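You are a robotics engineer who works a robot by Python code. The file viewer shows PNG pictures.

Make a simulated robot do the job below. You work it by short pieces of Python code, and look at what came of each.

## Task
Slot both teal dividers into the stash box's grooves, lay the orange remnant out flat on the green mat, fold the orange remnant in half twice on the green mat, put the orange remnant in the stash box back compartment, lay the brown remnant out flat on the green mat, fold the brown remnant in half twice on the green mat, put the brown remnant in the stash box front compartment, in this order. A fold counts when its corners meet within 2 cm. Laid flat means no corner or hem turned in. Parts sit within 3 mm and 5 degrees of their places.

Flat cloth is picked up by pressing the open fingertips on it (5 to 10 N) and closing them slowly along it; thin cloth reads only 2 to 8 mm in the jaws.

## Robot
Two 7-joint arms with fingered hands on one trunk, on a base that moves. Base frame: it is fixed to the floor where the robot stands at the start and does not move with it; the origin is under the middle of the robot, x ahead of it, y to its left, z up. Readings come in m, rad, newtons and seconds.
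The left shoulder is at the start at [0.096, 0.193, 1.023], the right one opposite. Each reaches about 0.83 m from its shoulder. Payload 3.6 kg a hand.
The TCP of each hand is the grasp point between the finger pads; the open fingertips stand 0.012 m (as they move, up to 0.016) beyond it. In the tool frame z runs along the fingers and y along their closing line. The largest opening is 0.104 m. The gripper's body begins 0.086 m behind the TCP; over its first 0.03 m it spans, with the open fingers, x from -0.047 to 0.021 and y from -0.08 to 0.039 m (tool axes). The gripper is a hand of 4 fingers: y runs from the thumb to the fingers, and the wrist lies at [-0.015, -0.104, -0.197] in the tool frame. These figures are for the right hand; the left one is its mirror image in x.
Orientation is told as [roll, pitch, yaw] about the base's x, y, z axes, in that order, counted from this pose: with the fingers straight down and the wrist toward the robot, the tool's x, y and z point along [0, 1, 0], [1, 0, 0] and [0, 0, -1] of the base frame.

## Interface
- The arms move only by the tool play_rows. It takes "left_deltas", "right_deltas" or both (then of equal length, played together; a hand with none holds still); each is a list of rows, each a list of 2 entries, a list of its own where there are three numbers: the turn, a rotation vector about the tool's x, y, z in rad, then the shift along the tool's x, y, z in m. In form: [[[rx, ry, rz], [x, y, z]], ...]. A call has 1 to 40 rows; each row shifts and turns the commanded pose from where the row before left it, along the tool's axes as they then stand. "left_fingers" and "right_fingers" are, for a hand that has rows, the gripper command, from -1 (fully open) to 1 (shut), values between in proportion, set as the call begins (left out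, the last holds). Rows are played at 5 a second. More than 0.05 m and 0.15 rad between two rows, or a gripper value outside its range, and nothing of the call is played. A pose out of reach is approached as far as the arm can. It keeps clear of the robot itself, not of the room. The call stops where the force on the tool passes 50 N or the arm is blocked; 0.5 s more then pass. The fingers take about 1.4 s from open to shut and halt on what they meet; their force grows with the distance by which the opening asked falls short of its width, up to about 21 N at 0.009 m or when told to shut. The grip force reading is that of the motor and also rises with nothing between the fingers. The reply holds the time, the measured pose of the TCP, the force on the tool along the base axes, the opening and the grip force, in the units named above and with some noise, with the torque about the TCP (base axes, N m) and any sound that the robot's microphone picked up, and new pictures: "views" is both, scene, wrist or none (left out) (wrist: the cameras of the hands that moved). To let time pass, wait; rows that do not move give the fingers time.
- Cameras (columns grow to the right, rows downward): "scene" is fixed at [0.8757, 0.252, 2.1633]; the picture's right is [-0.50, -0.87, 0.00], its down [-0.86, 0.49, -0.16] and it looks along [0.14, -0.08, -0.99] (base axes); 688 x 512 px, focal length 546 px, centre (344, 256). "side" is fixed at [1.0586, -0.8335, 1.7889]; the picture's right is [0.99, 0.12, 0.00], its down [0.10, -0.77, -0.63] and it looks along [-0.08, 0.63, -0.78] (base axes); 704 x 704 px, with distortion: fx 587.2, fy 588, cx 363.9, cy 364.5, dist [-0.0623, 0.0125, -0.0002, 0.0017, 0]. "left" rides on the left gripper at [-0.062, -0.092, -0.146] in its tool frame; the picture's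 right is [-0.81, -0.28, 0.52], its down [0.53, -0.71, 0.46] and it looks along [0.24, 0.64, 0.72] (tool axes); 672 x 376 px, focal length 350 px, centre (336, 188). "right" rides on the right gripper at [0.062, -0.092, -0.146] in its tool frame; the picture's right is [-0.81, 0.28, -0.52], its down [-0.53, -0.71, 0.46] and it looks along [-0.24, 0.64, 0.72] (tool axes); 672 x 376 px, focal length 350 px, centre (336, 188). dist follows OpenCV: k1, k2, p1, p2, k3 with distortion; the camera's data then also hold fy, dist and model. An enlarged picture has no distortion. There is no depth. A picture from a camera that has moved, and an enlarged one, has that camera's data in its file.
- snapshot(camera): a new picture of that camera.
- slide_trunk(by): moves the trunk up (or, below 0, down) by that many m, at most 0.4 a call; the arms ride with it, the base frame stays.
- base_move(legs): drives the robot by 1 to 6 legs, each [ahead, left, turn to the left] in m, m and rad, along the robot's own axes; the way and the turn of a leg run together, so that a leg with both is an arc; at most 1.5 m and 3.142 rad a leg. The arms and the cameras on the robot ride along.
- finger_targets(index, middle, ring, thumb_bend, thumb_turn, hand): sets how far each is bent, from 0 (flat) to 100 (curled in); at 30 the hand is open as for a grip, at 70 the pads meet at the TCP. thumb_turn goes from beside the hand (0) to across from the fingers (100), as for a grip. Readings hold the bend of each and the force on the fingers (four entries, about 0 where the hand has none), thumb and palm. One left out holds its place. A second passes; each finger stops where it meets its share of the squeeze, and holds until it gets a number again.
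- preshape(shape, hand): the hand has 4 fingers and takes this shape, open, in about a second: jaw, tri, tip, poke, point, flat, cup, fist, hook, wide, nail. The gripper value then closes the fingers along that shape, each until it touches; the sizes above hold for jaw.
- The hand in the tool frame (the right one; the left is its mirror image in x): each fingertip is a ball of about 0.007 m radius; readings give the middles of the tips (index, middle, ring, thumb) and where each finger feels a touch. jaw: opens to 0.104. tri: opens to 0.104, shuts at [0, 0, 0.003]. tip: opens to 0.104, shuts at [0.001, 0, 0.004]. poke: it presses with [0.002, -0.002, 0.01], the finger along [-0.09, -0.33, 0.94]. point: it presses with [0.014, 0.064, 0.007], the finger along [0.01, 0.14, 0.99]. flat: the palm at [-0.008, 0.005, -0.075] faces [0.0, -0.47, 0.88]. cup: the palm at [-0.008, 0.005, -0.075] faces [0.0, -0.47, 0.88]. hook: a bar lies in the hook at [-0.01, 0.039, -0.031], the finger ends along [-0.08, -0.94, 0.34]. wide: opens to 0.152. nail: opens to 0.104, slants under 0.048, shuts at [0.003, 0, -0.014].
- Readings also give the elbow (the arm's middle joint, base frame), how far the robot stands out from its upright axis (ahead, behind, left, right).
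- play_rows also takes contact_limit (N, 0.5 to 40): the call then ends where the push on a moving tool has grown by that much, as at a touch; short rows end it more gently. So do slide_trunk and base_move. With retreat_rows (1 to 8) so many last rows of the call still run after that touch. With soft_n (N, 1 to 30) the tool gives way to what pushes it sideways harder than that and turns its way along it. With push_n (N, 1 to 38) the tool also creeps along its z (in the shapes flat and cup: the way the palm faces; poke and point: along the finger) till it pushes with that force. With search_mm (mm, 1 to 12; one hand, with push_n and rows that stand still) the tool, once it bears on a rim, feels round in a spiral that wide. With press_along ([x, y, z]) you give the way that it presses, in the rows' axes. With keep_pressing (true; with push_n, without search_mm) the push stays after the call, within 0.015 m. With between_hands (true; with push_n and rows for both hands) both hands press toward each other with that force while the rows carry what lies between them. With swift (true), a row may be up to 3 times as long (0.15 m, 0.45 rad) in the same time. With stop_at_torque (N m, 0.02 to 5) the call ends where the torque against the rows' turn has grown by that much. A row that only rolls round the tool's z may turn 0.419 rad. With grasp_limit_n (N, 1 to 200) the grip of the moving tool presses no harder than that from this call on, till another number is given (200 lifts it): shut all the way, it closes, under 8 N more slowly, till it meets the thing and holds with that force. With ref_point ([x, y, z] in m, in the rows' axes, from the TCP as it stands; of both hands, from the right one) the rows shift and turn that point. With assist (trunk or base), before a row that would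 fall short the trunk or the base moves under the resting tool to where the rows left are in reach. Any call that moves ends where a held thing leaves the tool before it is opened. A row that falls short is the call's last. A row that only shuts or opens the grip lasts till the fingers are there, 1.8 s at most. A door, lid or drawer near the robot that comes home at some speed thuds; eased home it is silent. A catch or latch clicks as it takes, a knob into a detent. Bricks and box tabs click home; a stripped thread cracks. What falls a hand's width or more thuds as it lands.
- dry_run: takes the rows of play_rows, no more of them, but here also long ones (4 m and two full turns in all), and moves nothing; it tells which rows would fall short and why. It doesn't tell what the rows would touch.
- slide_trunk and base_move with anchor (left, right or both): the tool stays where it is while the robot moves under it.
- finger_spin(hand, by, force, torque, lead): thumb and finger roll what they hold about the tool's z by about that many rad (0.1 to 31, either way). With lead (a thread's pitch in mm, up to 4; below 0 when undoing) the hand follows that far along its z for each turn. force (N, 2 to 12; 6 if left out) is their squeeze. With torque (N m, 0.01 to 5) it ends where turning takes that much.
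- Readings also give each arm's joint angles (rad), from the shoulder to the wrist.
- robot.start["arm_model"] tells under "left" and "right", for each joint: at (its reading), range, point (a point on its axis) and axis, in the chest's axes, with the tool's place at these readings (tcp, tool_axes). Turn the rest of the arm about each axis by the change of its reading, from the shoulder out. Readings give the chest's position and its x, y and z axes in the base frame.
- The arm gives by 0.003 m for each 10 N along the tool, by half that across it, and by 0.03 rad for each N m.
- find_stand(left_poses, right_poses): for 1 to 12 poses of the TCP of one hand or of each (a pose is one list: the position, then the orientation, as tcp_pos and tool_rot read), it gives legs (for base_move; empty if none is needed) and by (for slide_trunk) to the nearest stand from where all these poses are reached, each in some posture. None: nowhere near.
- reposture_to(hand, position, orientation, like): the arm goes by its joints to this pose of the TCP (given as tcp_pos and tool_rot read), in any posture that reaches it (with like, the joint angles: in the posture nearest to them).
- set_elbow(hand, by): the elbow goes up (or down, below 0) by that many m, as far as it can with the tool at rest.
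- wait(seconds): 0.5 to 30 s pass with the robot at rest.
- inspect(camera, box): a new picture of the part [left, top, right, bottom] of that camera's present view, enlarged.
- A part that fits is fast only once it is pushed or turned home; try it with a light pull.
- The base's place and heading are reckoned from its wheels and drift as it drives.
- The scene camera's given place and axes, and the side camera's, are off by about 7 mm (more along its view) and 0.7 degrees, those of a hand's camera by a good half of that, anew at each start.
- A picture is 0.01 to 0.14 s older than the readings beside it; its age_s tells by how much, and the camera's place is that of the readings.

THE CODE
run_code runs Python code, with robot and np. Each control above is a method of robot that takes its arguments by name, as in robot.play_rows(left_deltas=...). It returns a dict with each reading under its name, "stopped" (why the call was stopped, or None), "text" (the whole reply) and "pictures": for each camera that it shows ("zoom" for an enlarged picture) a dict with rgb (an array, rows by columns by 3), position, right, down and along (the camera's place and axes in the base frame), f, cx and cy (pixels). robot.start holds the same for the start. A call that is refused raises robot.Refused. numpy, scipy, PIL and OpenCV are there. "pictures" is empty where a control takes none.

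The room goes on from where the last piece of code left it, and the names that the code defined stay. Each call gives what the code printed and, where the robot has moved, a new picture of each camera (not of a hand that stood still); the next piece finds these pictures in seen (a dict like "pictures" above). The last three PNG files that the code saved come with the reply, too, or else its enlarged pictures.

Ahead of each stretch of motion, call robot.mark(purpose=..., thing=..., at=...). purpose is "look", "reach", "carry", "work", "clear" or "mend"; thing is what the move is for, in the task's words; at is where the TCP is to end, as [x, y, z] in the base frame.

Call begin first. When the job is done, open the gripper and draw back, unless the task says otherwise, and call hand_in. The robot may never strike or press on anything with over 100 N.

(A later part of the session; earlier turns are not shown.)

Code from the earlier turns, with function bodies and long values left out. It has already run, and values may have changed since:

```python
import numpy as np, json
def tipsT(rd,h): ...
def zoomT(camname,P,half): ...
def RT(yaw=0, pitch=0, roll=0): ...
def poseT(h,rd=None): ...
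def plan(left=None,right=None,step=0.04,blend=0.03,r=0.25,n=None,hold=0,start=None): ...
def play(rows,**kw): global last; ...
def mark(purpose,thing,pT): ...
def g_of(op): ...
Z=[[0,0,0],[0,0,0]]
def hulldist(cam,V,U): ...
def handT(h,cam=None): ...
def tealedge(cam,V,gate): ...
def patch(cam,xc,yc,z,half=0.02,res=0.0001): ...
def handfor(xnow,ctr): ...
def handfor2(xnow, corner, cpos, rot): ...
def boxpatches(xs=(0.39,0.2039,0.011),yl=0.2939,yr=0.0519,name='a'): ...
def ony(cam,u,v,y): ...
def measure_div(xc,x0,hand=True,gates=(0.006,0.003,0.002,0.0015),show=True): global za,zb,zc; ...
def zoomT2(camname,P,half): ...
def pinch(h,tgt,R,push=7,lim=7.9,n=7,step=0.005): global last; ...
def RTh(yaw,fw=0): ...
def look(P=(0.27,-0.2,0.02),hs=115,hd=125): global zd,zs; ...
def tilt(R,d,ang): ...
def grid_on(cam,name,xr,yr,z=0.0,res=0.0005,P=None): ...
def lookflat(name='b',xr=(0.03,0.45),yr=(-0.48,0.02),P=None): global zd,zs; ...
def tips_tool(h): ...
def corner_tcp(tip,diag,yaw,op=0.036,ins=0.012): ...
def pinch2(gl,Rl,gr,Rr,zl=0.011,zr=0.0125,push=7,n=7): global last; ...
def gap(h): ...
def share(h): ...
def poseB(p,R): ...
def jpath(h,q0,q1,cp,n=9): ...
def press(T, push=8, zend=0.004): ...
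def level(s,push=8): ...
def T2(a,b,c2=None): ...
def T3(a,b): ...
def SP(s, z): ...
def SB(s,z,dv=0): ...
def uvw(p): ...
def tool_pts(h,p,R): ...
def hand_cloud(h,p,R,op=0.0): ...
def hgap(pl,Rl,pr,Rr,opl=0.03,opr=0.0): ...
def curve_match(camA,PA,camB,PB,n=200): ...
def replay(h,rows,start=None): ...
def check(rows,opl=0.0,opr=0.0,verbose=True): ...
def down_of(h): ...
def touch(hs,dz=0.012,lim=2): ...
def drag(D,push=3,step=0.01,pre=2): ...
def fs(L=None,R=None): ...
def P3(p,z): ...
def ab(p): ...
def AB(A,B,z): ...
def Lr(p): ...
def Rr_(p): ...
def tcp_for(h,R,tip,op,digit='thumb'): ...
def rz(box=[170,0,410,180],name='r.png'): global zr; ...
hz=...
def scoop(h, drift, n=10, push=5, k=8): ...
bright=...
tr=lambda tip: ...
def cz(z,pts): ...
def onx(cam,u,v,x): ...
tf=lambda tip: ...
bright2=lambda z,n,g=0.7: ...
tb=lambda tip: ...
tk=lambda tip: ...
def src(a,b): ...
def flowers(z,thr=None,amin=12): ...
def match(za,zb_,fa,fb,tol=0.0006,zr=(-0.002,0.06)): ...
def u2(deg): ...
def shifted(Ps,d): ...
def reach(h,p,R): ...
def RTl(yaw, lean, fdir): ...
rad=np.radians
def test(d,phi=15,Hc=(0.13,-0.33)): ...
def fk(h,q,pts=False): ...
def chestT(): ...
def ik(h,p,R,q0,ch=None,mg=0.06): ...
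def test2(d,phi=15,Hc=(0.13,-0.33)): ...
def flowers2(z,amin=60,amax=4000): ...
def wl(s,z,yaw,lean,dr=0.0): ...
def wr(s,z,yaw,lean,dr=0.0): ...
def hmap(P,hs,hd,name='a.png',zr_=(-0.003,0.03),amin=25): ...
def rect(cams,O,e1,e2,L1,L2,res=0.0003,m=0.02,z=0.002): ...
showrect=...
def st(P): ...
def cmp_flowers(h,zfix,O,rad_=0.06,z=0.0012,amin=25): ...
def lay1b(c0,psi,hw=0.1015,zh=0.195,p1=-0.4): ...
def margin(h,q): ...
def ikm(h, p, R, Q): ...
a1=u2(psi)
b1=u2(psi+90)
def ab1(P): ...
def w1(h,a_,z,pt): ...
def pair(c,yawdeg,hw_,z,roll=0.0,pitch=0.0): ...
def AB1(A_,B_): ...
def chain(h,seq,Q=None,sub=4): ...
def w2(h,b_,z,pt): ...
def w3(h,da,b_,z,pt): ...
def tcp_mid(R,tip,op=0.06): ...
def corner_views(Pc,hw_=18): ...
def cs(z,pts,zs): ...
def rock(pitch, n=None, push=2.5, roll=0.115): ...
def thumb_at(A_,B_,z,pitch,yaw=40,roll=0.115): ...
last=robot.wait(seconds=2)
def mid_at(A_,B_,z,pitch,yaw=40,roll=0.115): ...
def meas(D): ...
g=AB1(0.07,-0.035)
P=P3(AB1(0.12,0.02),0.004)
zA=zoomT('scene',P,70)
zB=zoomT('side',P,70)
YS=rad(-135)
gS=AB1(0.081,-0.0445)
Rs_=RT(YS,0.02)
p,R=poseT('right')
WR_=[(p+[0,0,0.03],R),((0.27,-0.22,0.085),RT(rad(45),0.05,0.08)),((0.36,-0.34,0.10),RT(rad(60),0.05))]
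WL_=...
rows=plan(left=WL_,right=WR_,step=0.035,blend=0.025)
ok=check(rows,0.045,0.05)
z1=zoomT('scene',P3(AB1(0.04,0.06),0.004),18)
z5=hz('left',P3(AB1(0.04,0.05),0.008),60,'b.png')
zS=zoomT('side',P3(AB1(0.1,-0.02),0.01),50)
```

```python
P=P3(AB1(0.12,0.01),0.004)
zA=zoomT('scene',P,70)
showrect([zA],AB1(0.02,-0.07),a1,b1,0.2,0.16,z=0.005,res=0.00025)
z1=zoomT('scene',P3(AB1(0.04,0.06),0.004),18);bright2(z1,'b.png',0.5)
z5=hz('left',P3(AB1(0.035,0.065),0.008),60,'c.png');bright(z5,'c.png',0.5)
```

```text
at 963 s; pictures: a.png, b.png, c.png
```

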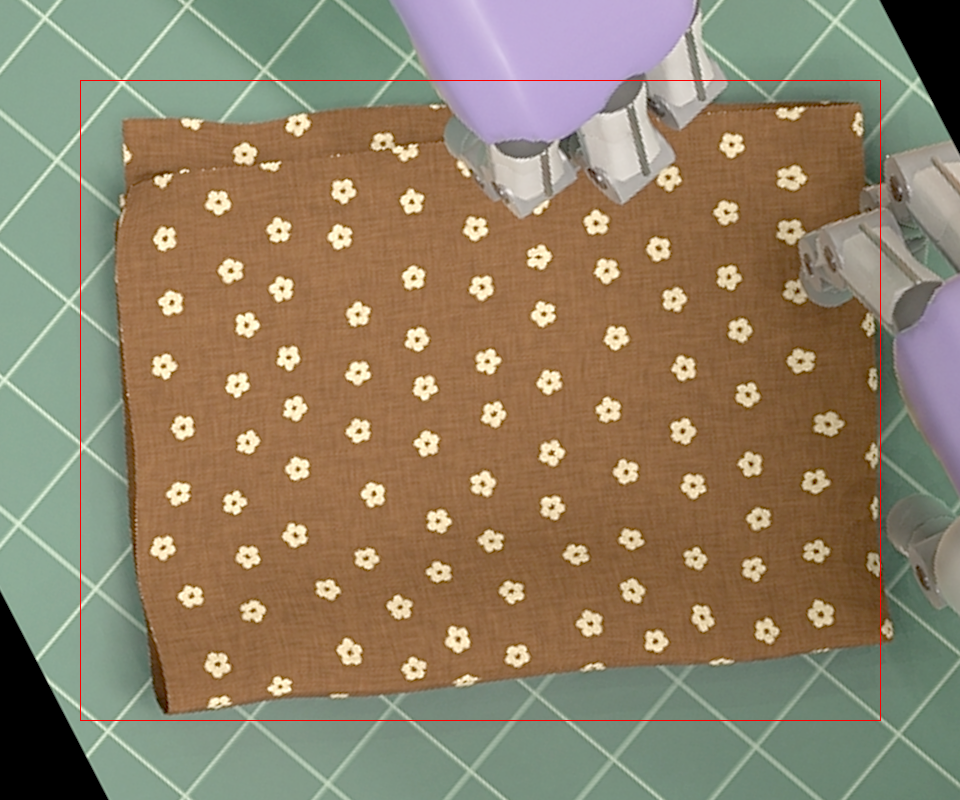

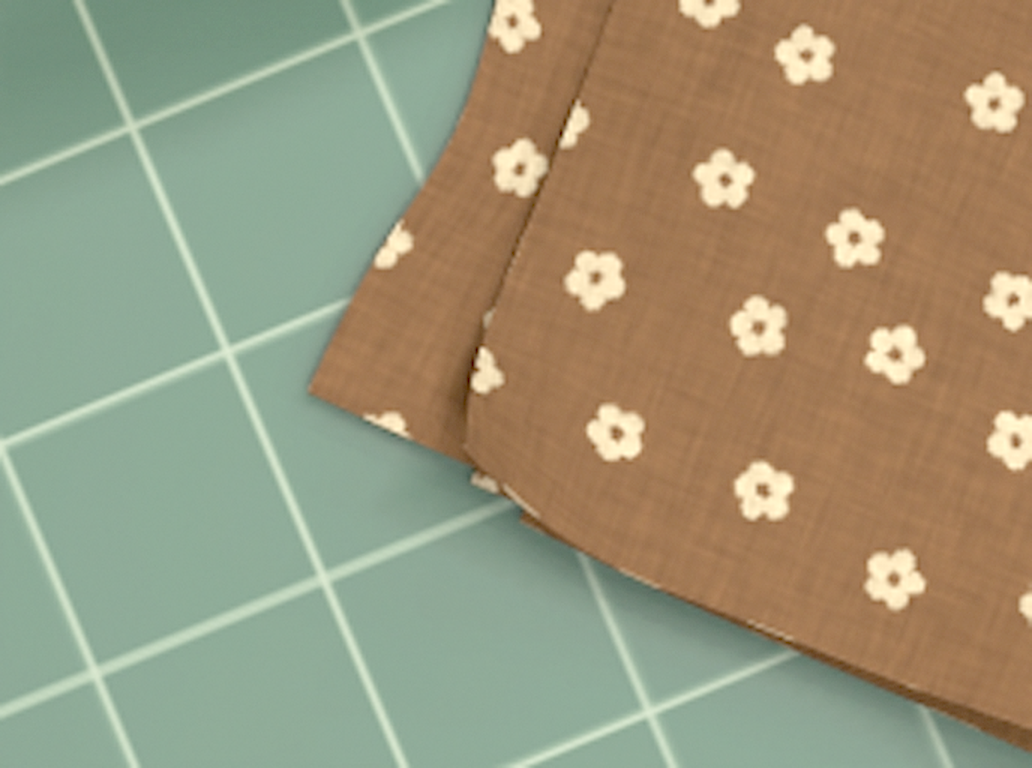

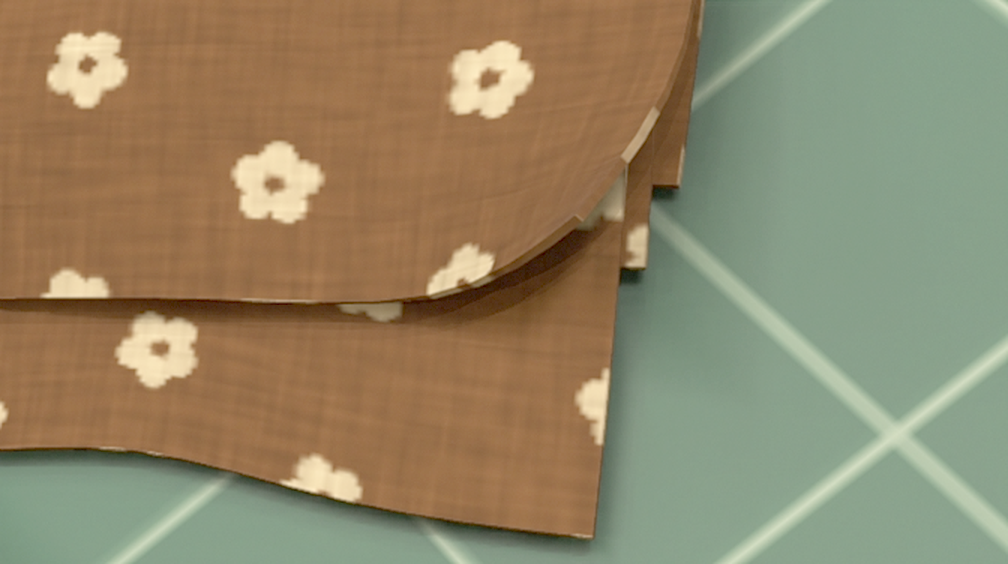

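```python
o_=meas({'W':[(z1,309,391),(z5,593,537)],'Rc':[(z1,470,483),(z5,646,267)],'N':[(z1,519,521),(z5,679,186)],'D':[(z1,465,447),(z5,581,218)]})
WR_=[((0.31,-0.315,0.07),RT(rad(57),0.07)),((0.37,-0.36,0.10),RT(rad(60),0.05))]
WL_=[(P3(AB1(0.08,0.03),0.072),RT(rad(-120),0.02)),(P3(gS,0.055),Rs_),(P3(gS,0.04),Rs_)]
rows=plan(left=WL_,right=WR_,step=0.03,blend=0.015)
if check(rows,0.045,0.05):
    mark('reach','brown remnant',P3(gS,0.016))
    play(rows)
    print([ab1(t) for t in tipsT(last,'left')])
    zS=zoomT('side',P3(AB1(0.1,-0.02),0.01),50);bright2(zS,'a.png',0.5)
    z6=hz('right',P3(AB1(0.09,-0.03),0.015),90,'b.png');bright(z6,'b.png',0.5)
    z5=hz('left',P3(AB1(0.06,-0.04),0.012),130,'c.png');bright(z5,'c.png',0.5)
```

```text
W [0.03   0.0798 0.0018] [0.0011, 0.0011]
Rc [0.0291 0.0609 0.0024] [0.001, 0.001]
N [0.028  0.0547 0.0021] [0.001, 0.001]
D [0.0304 0.0626 0.0145] [0.001, 0.001]
{'Rc-W': 0.0189, 'N-W': 0.0251, 'N-Rc': 0.0063, 'D-W': 0.0213, 'D-Rc': 0.0122, 'D-N': 0.0149}
rows 9 min gap 0.036 at 0 dist [0.154 0.258] | every row is in reach
left T [ 0.1586 -0.2248  0.0394] rpy [ 0.003 -0.014 -2.357] F [-0.1  0.8  0. ] M [-0.02, 0.06, 0.02] open 0.0457 grip 0.1 ff [0.1, 0.1, 0.0, 0.1, 0.1, 0.0] elbow [0.09 0.08 0.29] q [ 2.1   0.42 -1.73  1.51  2.22 -1.24 -1.43]
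right T [ 0.3725 -0.3587  0.1002] rpy [ 0.007 -0.054  1.047] F [0.8 0.6 0.6] M [0.01, -0.01, -0.03] open 0.0489 grip 0.1 ff [0.0, 0.0, 0.1, 0.0, 0.0, 0.1] elbow [ 0.06 -0.57  0.32] q [ 2.22  0.65 -1.78  1.13  2.17 -0.91 -0.75]
  > left joints allow a turn about the tool's z of: [2.094, -0.873]
  > right joints allow a turn about the tool's z of: [2.793, -0.524]
  > stops so far: 1, the hardest at 63 N
[array([ 0.0769, -0.0725,  0.0361]), array([ 0.0941, -0.0726,  0.036 ]), array([ 0.1109, -0.0704,  0.0407]), array([ 0.0781, -0.0141,  0.0361])]
at 965 s; pictures: scene, right, left, side, a.png, b.png, c.png
```

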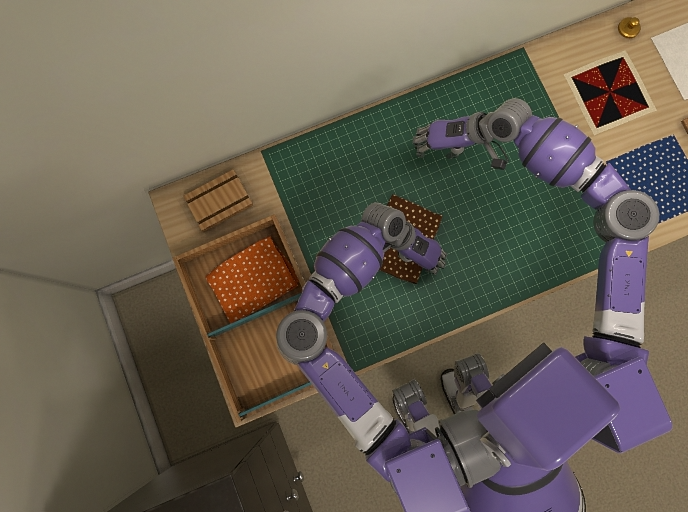

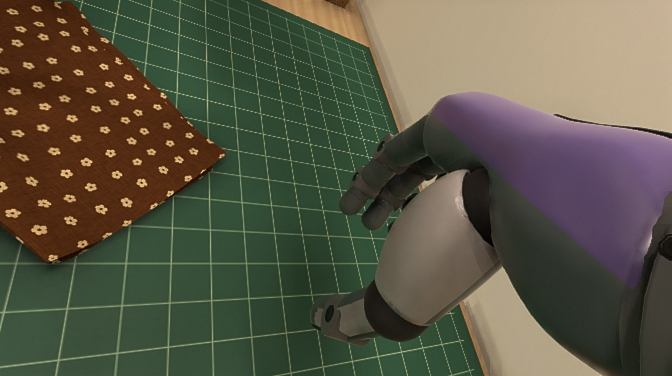

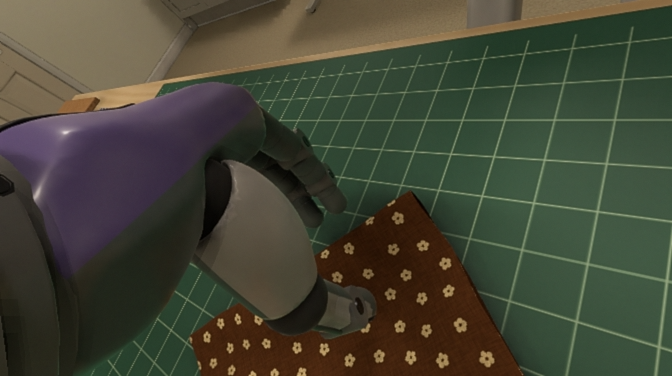

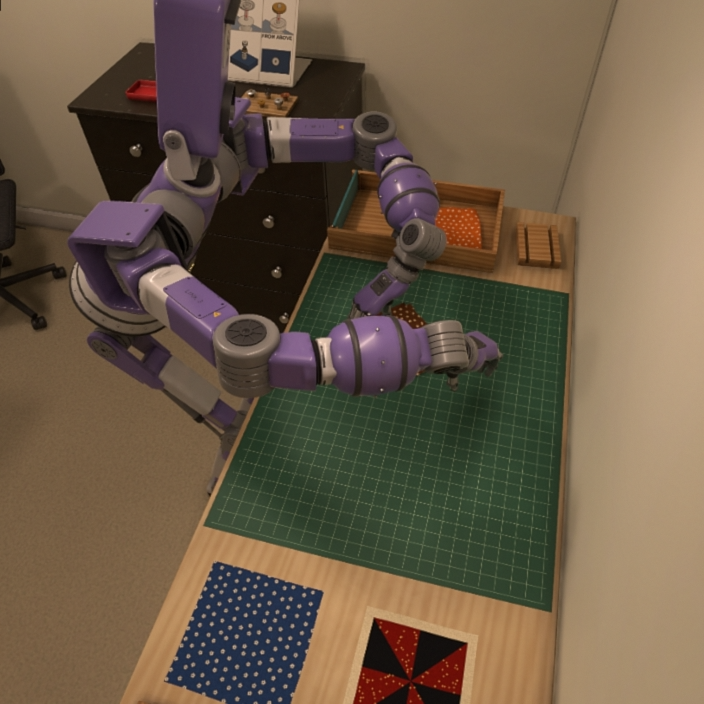

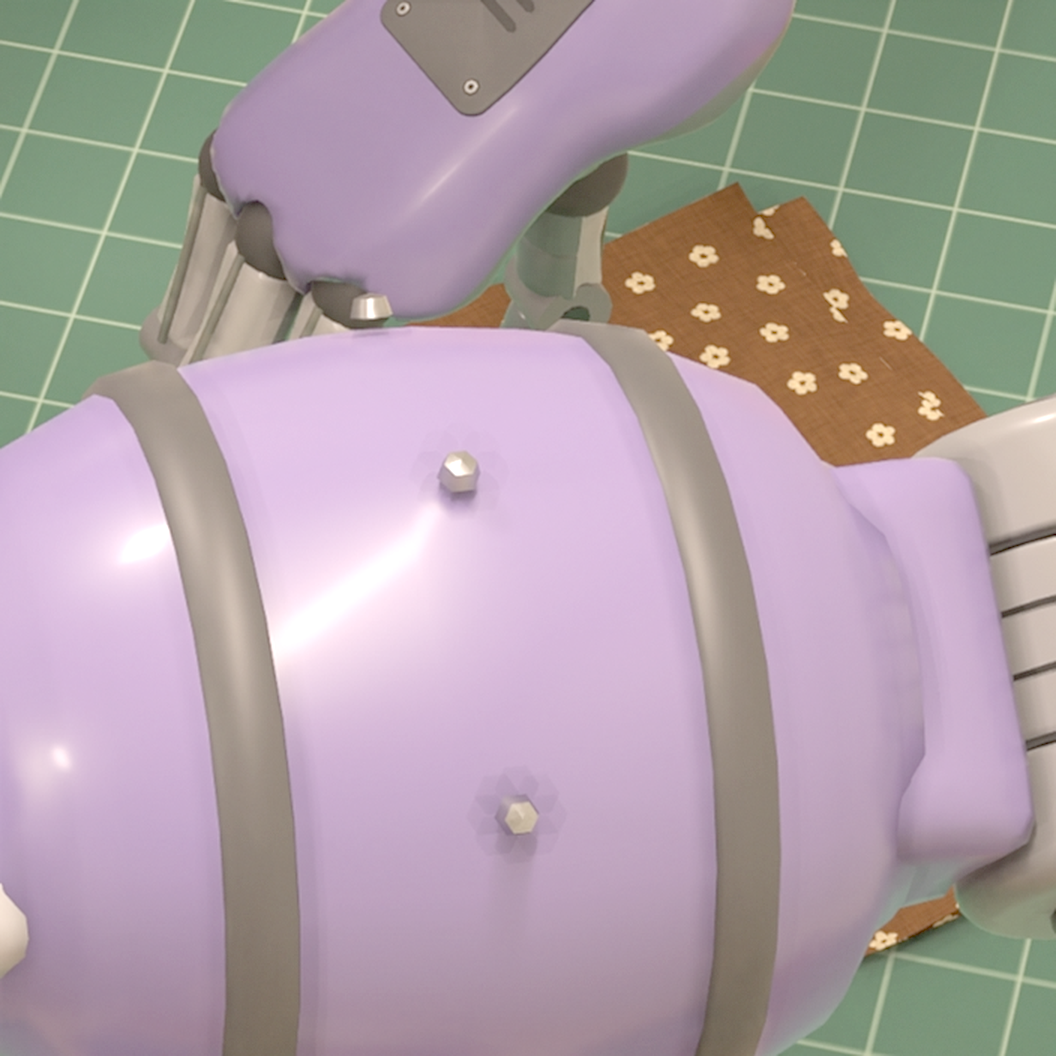

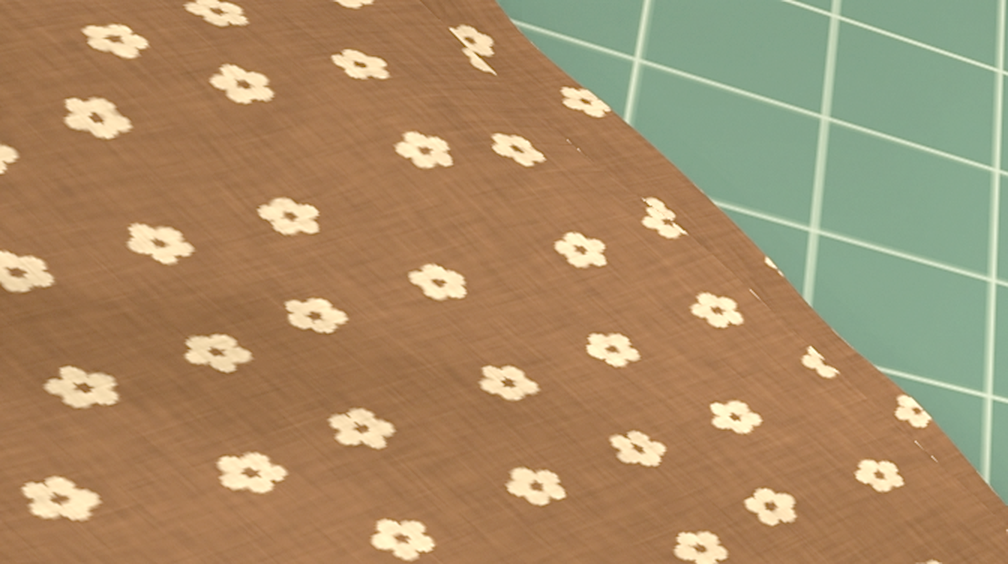

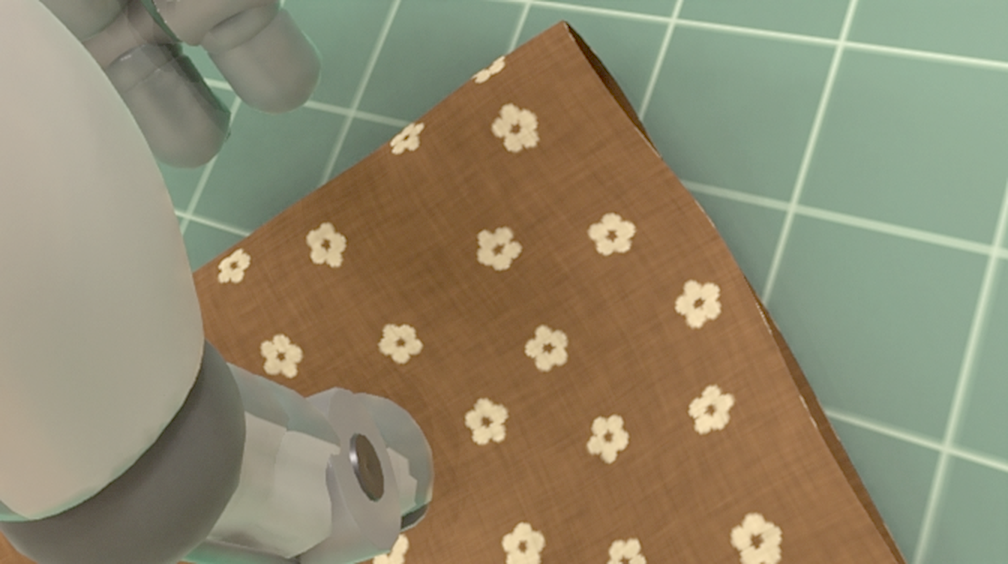

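```python
gS=AB1(0.081,-0.0465);Rs_=RT(YS,0.03)
play(plan(left=[(P3(gS,0.024),Rs_)],n=3))
s=press({'left':(gS,Rs_)},push=5)
print([ab1(t) for t in tipsT(last,'left')])
z5=hz('left',P3(AB1(0.06,-0.04),0.012),130,'a.png');bright(z5,'a.png',0.5)
```

```text
left T [ 0.1552 -0.2271  0.0245] rpy [ 0.    -0.027 -2.354] F [ 0.4  0.2 -0.2] M [-0.02, -0.02, -0.01] open 0.0457 grip 0.0 ff [0.1, 0.0, 0.0, 0.1, 0.1, 0.0] elbow [0.09 0.08 0.28] q [ 2.06  0.41 -1.73  1.5   2.21 -1.23 -1.45]
  > left joints allow a turn about the tool's z of: [1.92, -0.873]
  > stops so far: 1, the hardest at 63 N
STOPPED: stopped in row 4 (left hand): the force on the tool changed by as much as was asked; the commanded pose now lies on the row's line, as far along as the tool got
left T [ 0.1573 -0.2284  0.0153] rpy [ 0.    -0.027 -2.354] F [-0.2 -0.4  3.3] M [0.03, -0.05, -0.02] open 0.0444 grip 0.1 ff [0.0, 0.0, 0.0, 0.0, 0.0, 0.0] elbow [0.09 0.07 0.27] q [ 2.04  0.41 -1.73  1.48  2.19 -1.23 -1.46]
  > left joints allow a turn about the tool's z of: [1.92, -0.873]
  > stops so far: 1, the hardest at 63 N
  > stopped in row 4 (left hand): the force on the tool changed by as much as was asked; the commanded pose now lies on the row's line, as far along as the tool got
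left T [ 0.1576 -0.2282  0.0151] rpy [ 0.001 -0.027 -2.354] F [ 0.6 -0.6  3.8] M [0.12, -0.13, 0.0] open 0.0443 grip 0.1 ff [0.0, 0.0, 0.1, 0.1, 0.0, 0.0] elbow [0.08 0.08 0.27] q [ 2.04  0.41 -1.73  1.48  2.19 -1.23 -1.46]
  > left joints allow a turn about the tool's z of: [1.92, -0.873]
  > stops so far: 1, the hardest at 63 N
{'left': (-0.0464, 3.8)}
[array([ 0.079 , -0.0755,  0.0121]), array([ 0.0962, -0.0755,  0.0121]), array([ 0.1129, -0.0732,  0.0167]), array([ 0.08  , -0.0171,  0.0114])]
at 968 s; pictures: scene, left, side, a.png
```

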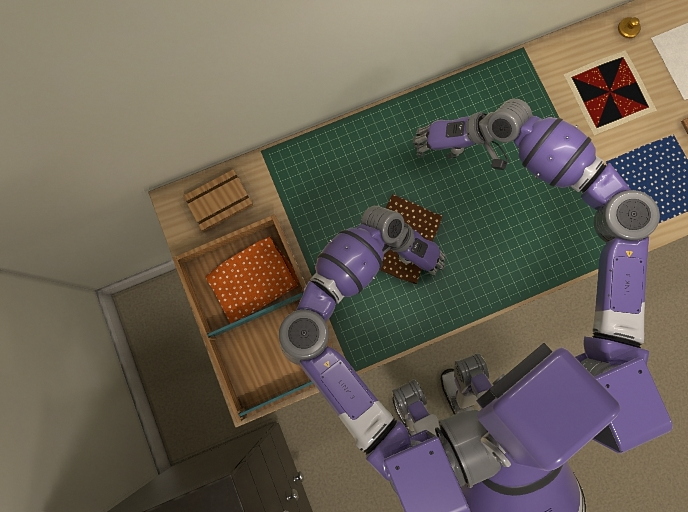

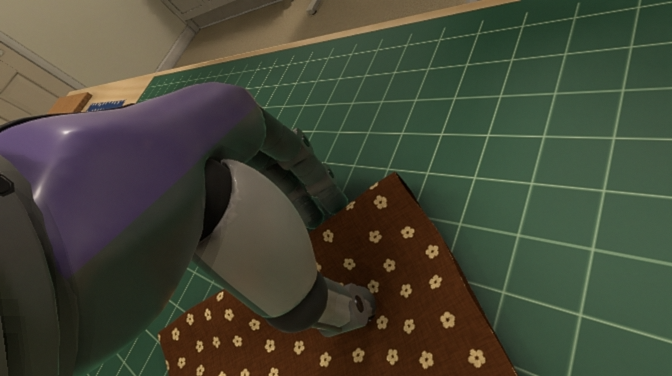

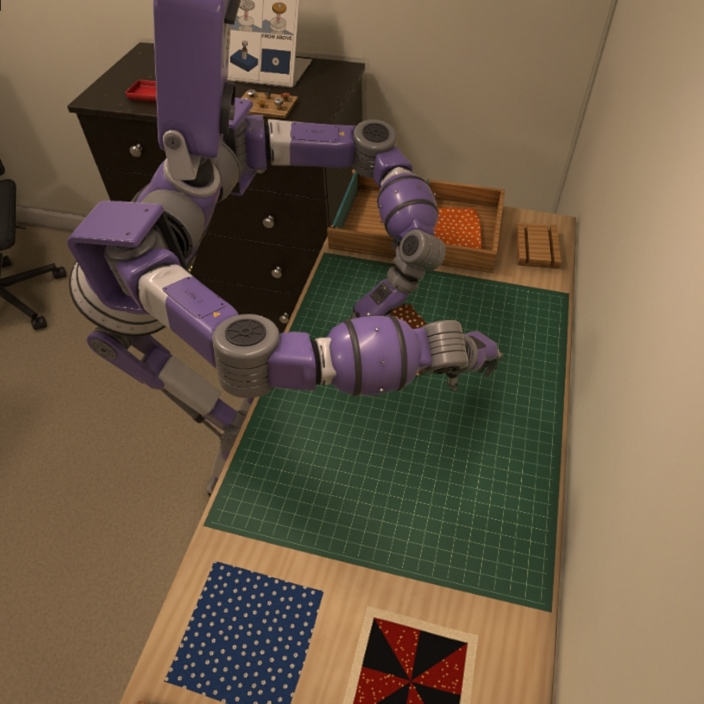

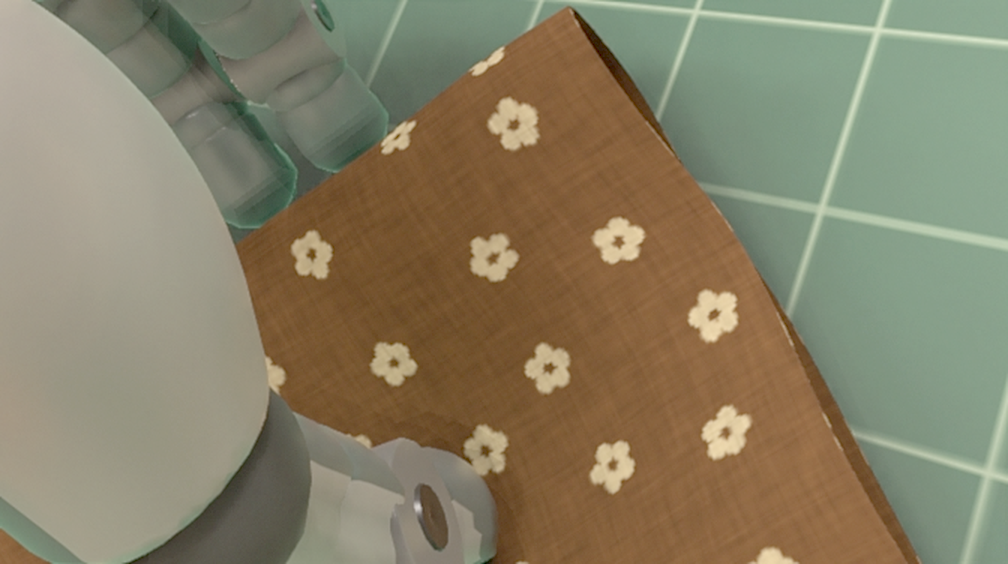

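```python
mark('work','brown remnant',poseT('left')[0]+P3(0.02*u2(45),0))
scoop('left',-0.02)
if not last['stopped']:
    play({'left_deltas':[Z]*4},push_n=4,grasp_limit_n=14,left_fingers=1);print(gap('left'))
print([ab1(t) for t in tipsT(last,'left')])
z5=hz('left',P3(AB1(0.06,-0.02),0.02),130,'a.png');bright(z5,'a.png',0.5)
zS=zoomT('side',P3(AB1(0.05,0.05),0.01),30);bright2(zS,'b.png',0.5)
```

```text
left T [ 0.1718 -0.2127  0.0137] rpy [ 0.003 -0.028 -2.356] F [-0.  -1.4  6.8] M [-0.01, -0.05, 0.0] open 0.0 grip 7.7 ff [0.0, 0.0, 0.1, 0.0, 0.0, 0.0] elbow [0.08 0.08 0.27] q [ 2.03  0.42 -1.71  1.43  2.2  -1.27 -1.51]
  > left joints allow a turn about the tool's z of: [1.92, -1.047]
  > stops so far: 1, the hardest at 63 N
gap 0.0187
[[ 0.1628 -0.212   0.0087]
 [ 0.1751 -0.224   0.0087]
 [ 0.192  -0.2331  0.0143]
 [ 0.1806 -0.2032  0.0097]]
left T [ 0.1714 -0.2133  0.0161] rpy [ 0.003 -0.028 -2.356] F [-0.1 -1.   4.2] M [-0.05, 0.02, 0.01] open 0.0 grip 14.0 ff [0.0, 0.1, 0.0, 0.0, 0.0, 0.0] elbow [0.08 0.08 0.27] q [ 2.03  0.42 -1.71  1.43  2.2  -1.27 -1.51]
  > left joints allow a turn about the tool's z of: [1.92, -1.047]
  > stops so far: 1, the hardest at 63 N
0.0151
[array([ 0.0738, -0.0322,  0.0113]), array([ 0.091, -0.031,  0.011]), array([ 0.1087, -0.0238,  0.0166]), array([ 0.0796, -0.0166,  0.0132])]
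at 972 s; pictures: scene, left, side, a.png, b.png
```

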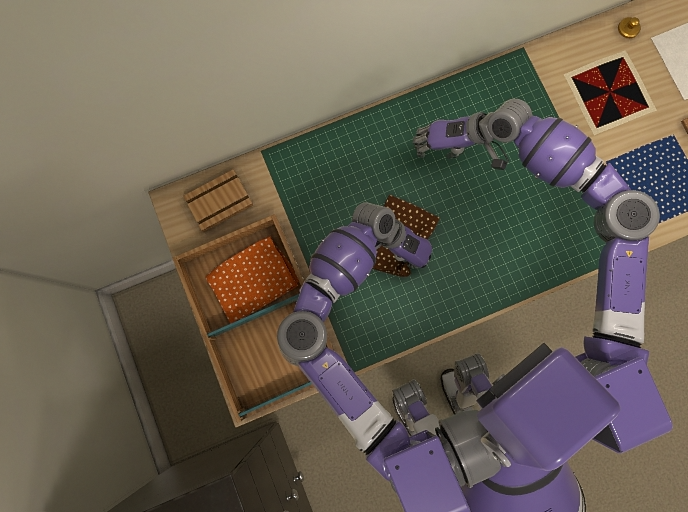

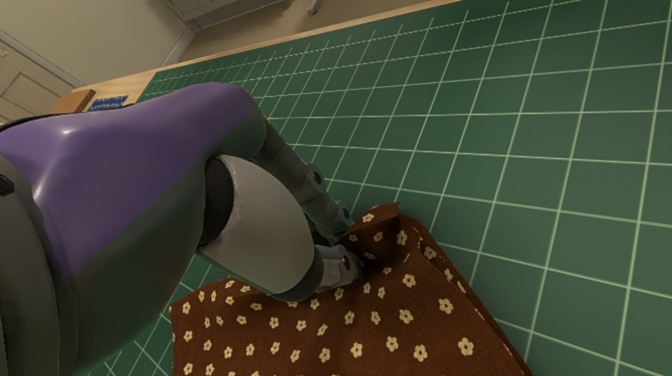

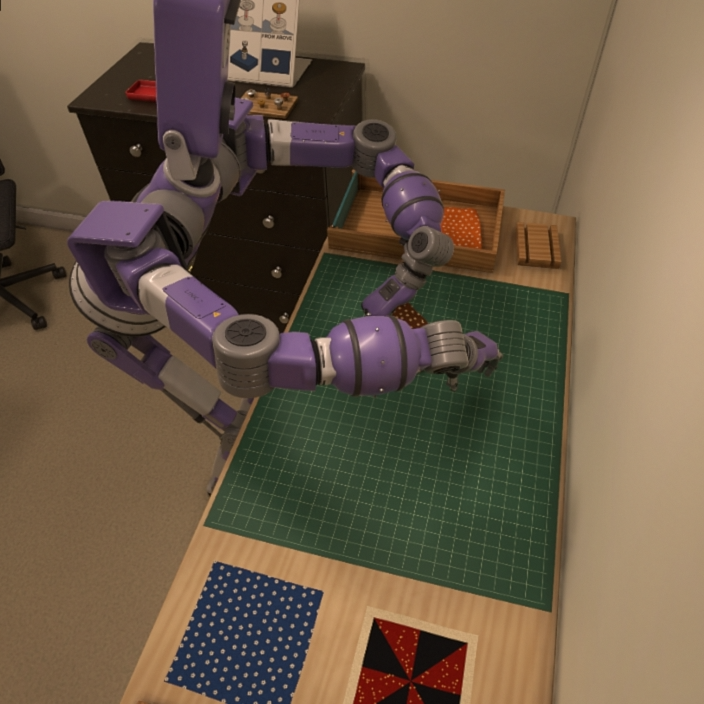

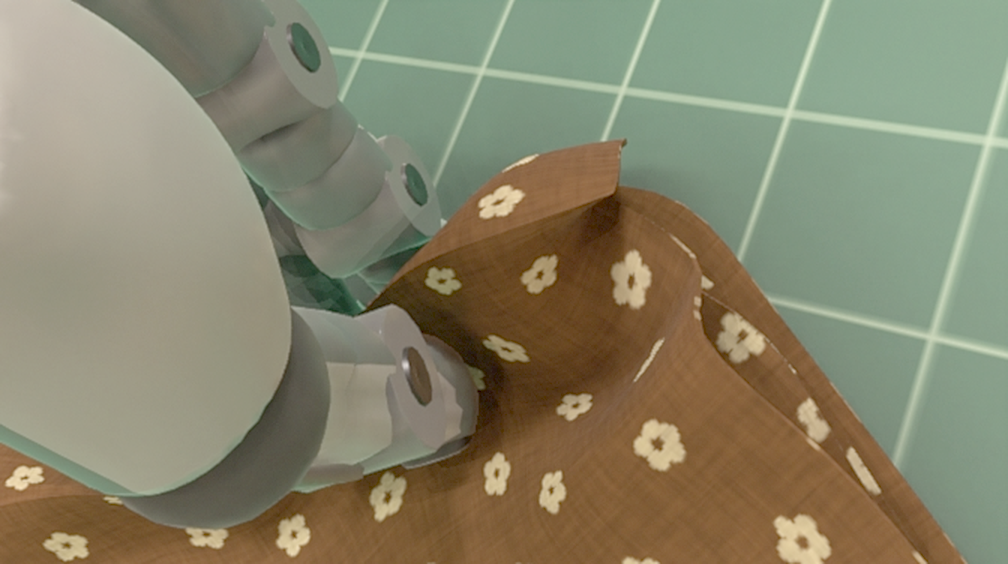

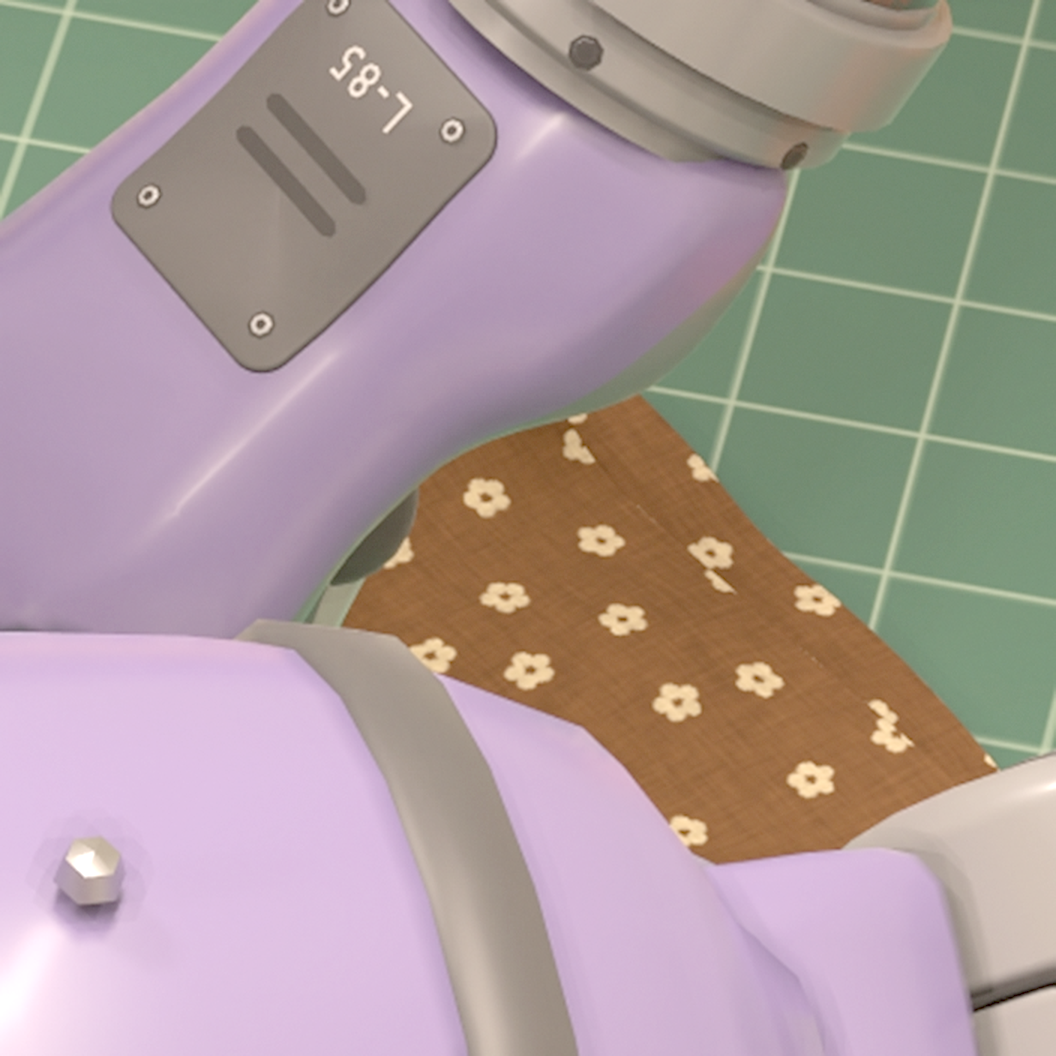

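```python
p0,R0=poseT('left');bS=u2(45)
ws=[(p0+P3(-0.008*bS,0.014),RT(YS,-0.3)),(p0+P3(-0.024*bS,0.026),RT(YS,-0.9))]
for w in ws:
    c=hand_cloud('left',w[0],w[1],0.0);print(w[0].round(4),c[:,2].min().round(4))
rows=plan(left=ws,step=0.018,blend=0.008)
if check(rows,0.0,0.05):
    mark('work','brown remnant',ws[-1][0])
    play(rows);print(gap('left'),[ab1(t) for t in tipsT(last,'left')])
    z1=zoomT('scene',P3(AB1(0.04,0.045),0.004),22);bright2(z1,'a.png',0.5)
    z5=hz('left',P3(AB1(0.04,0.0),0.01),150,'b.png');bright(z5,'b.png',0.5)
    zS=zoomT('side',P3(AB1(0.05,0.03),0.01),35);bright2(zS,'c.png',0.5)
```

```text
[ 0.1658 -0.219   0.0301] 0.0239
[ 0.1545 -0.2303  0.0421] 0.0263
rows 21 min gap 0.128 at 14 dist [0.259 0.262] | every row is in reach
left T [ 0.1528 -0.2297  0.0415] rpy [-0.012  0.896 -2.358] F [-0.5 -0.2 -0.7] M [0.02, 0.0, 0.0] open 0.0 grip 14.4 ff [0.0, 0.1, 0.0, 0.1, 0.0, 0.1] elbow [ 0.09 -0.05  0.37] q [ 2.43  0.01 -2.02  1.79  1.64 -1.28 -0.64]
  > left joints allow a turn about the tool's z of: [1.222, -2.094]
  > stops so far: 1, the hardest at 63 N
0.0145 [array([ 0.0737, -0.0507,  0.035 ]), array([ 0.0909, -0.0495,  0.0339]), array([ 0.1093, -0.0489,  0.0415]), array([ 0.0803, -0.0428,  0.047 ])]
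at 976 s; pictures: scene, left, side, a.png, b.png, c.png
```

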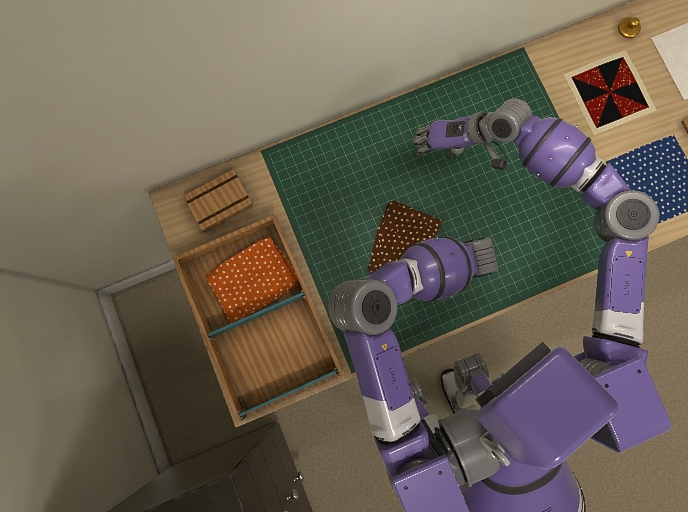

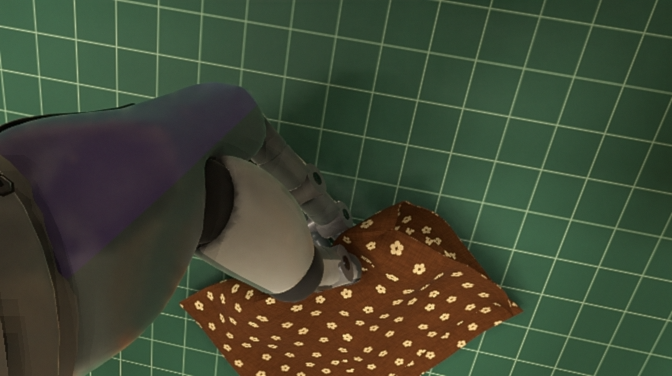

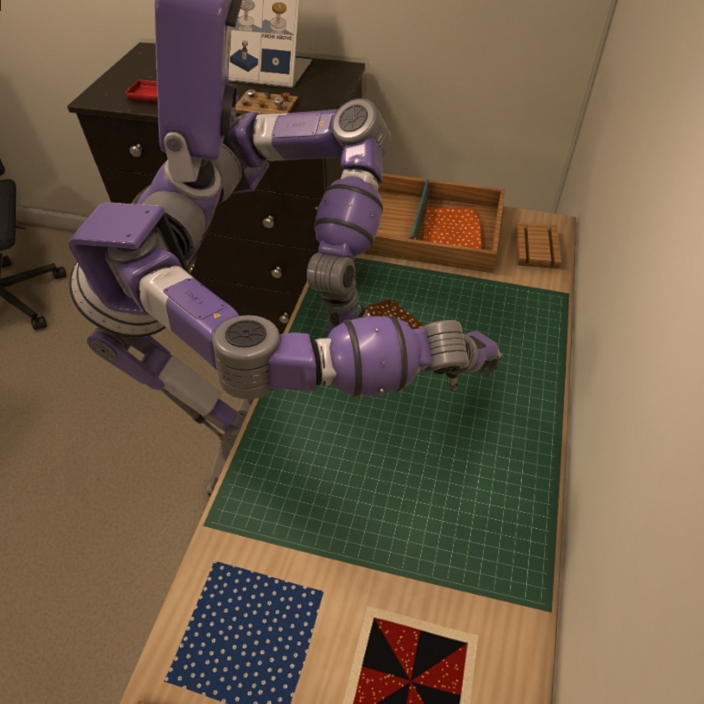

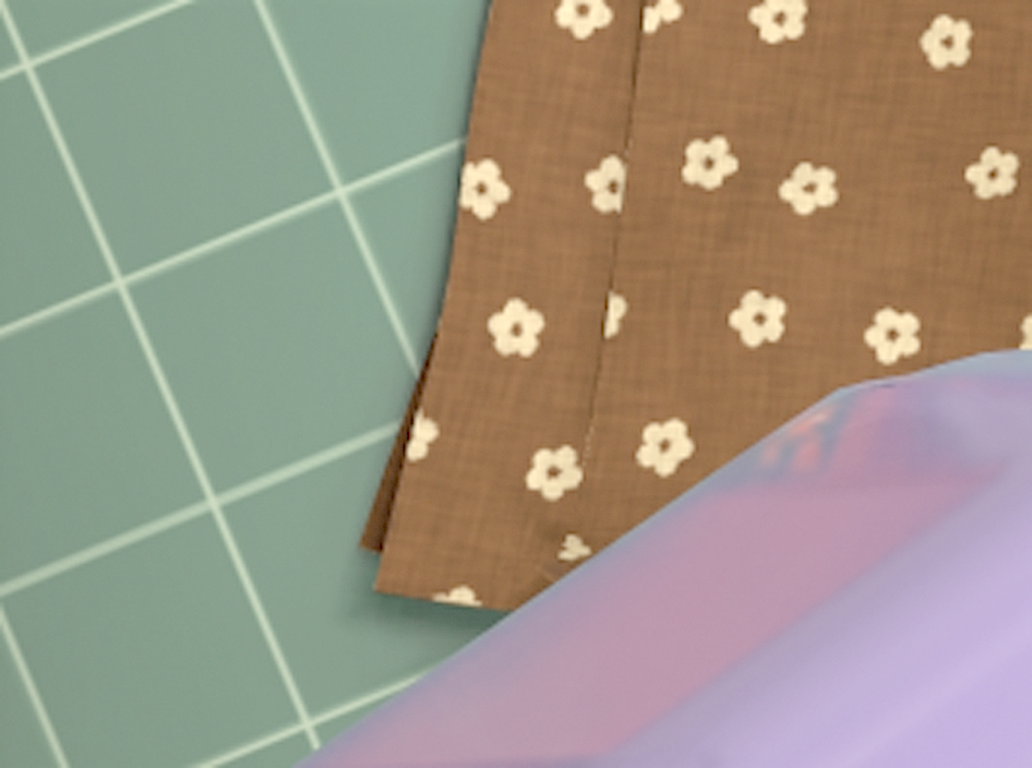

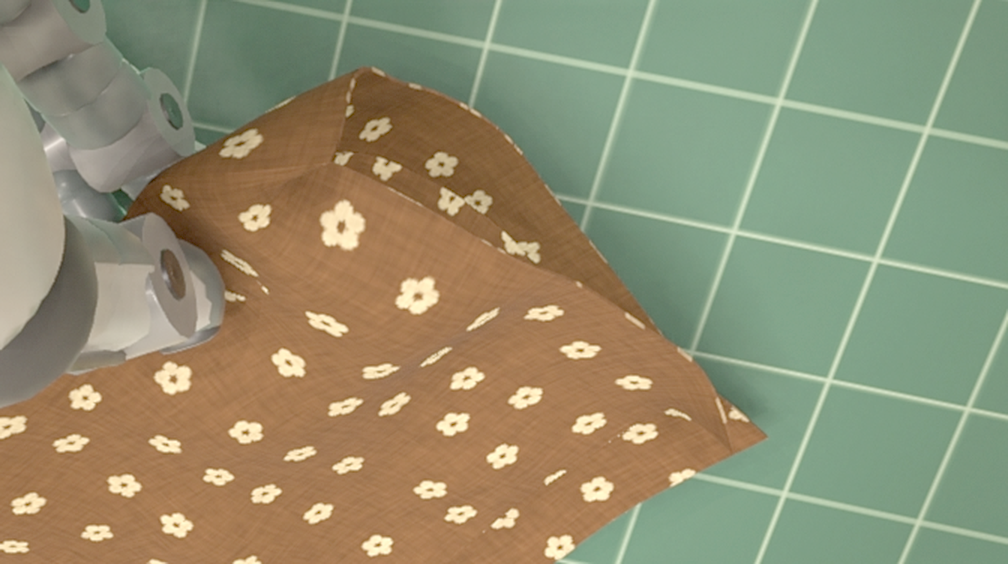

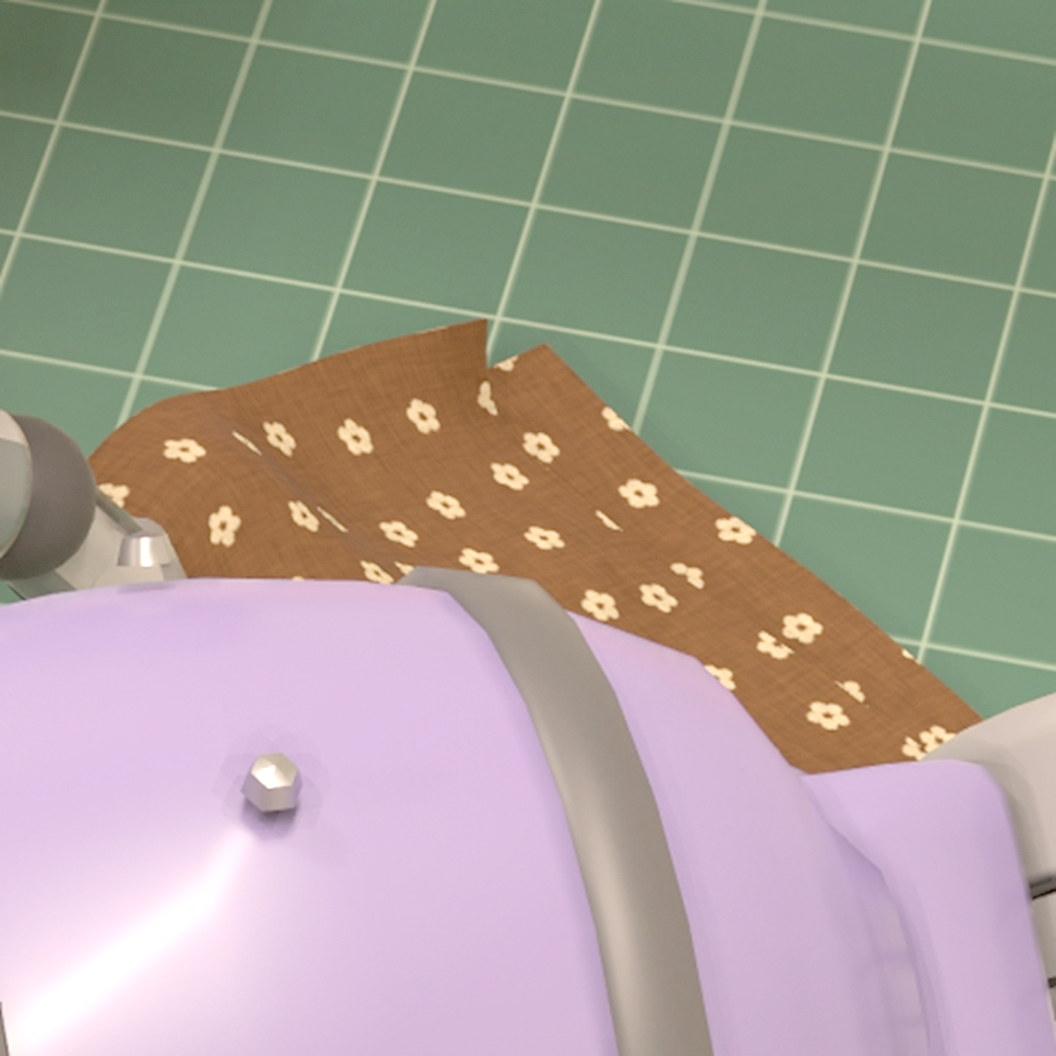

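```python
p0,R0=poseT('left')
w1_=(p0+P3(-0.012*bS,-0.014),RT(YS,-0.75))
rows=plan(left=[w1_],step=0.012)
print(hand_cloud('left',*w1_,0.0)[:,2].min())
if check(rows,0.0,0.05):
    play(rows)
    if not last['stopped']:
        p,R=poseT('left');q=p-0.016*R[:,1]
        ws=[(q,R),(q+P3(-0.034*bS,-0.002),RT(YS,-0.55)),(q+P3(-0.045*bS,0.05),RT(YS,-0.4))]
        print([hand_cloud('left',*w,0.032)[:,2].min().round(4) for w in ws])
        rows=plan(left=ws,step=0.016,blend=0.008)
        if check(rows,0.032,0.05):
            mark('clear','brown remnant',ws[-1][0])
            play(rows,left_fingers=g_of(0.032))
    P=P3(AB1(0.12,-0.02),0.004)
    zA=zoomT('scene',P,75)
    showrect([zA],AB1(0.02,-0.11),a1,b1,0.22,0.18,z=0.005,res=0.00025)
    cl=handT('left');bright2(cl,'b.png',0.5)
    cr=handT('right');bright2(cr,'c.png',0.5)
```

```text
0.01851392329141232
rows 5 min gap 0.131 at 3 dist [0.262 0.268] | every row is in reach
left T [ 0.1454 -0.2388  0.0272] rpy [ 0.011  0.749 -2.35 ] F [ 0.4 -0.  -0.4] M [-0.02, 0.01, 0.0] open 0.0 grip 14.3 ff [0.0, 0.0, 0.0, 0.0, 0.0, 0.0] elbow [ 0.1  -0.02  0.36] q [ 2.37  0.08 -1.99  1.79  1.66 -1.21 -0.7 ]
  > left joints allow a turn about the tool's z of: [1.396, -2.269]
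  > stops so far: 1, the hardest at 63 N
[np.float64(0.0186), np.float64(0.0201), np.float64(0.075)]
rows 11 min gap 0.128 at 6 dist [0.262 0.271] | every row is in reach
left T [ 0.1204 -0.262   0.0867] rpy [-0.005  0.406 -2.356] F [-0.1  0.4  0.4] M [0.02, 0.0, 0.01] open 0.0324 grip 0.0 ff [0.0, 0.0, 0.1, 0.1, 0.0, 0.0] elbow [0.1  0.02 0.36] q [ 2.33  0.23 -1.77  1.77  1.94 -1.23 -0.91]
  > left joints allow a turn about the tool's z of: [1.92, -3.316]
  > stops so far: 1, the hardest at 63 N
at 980 s; pictures: scene, left, side, a.png, b.png, c.png
```

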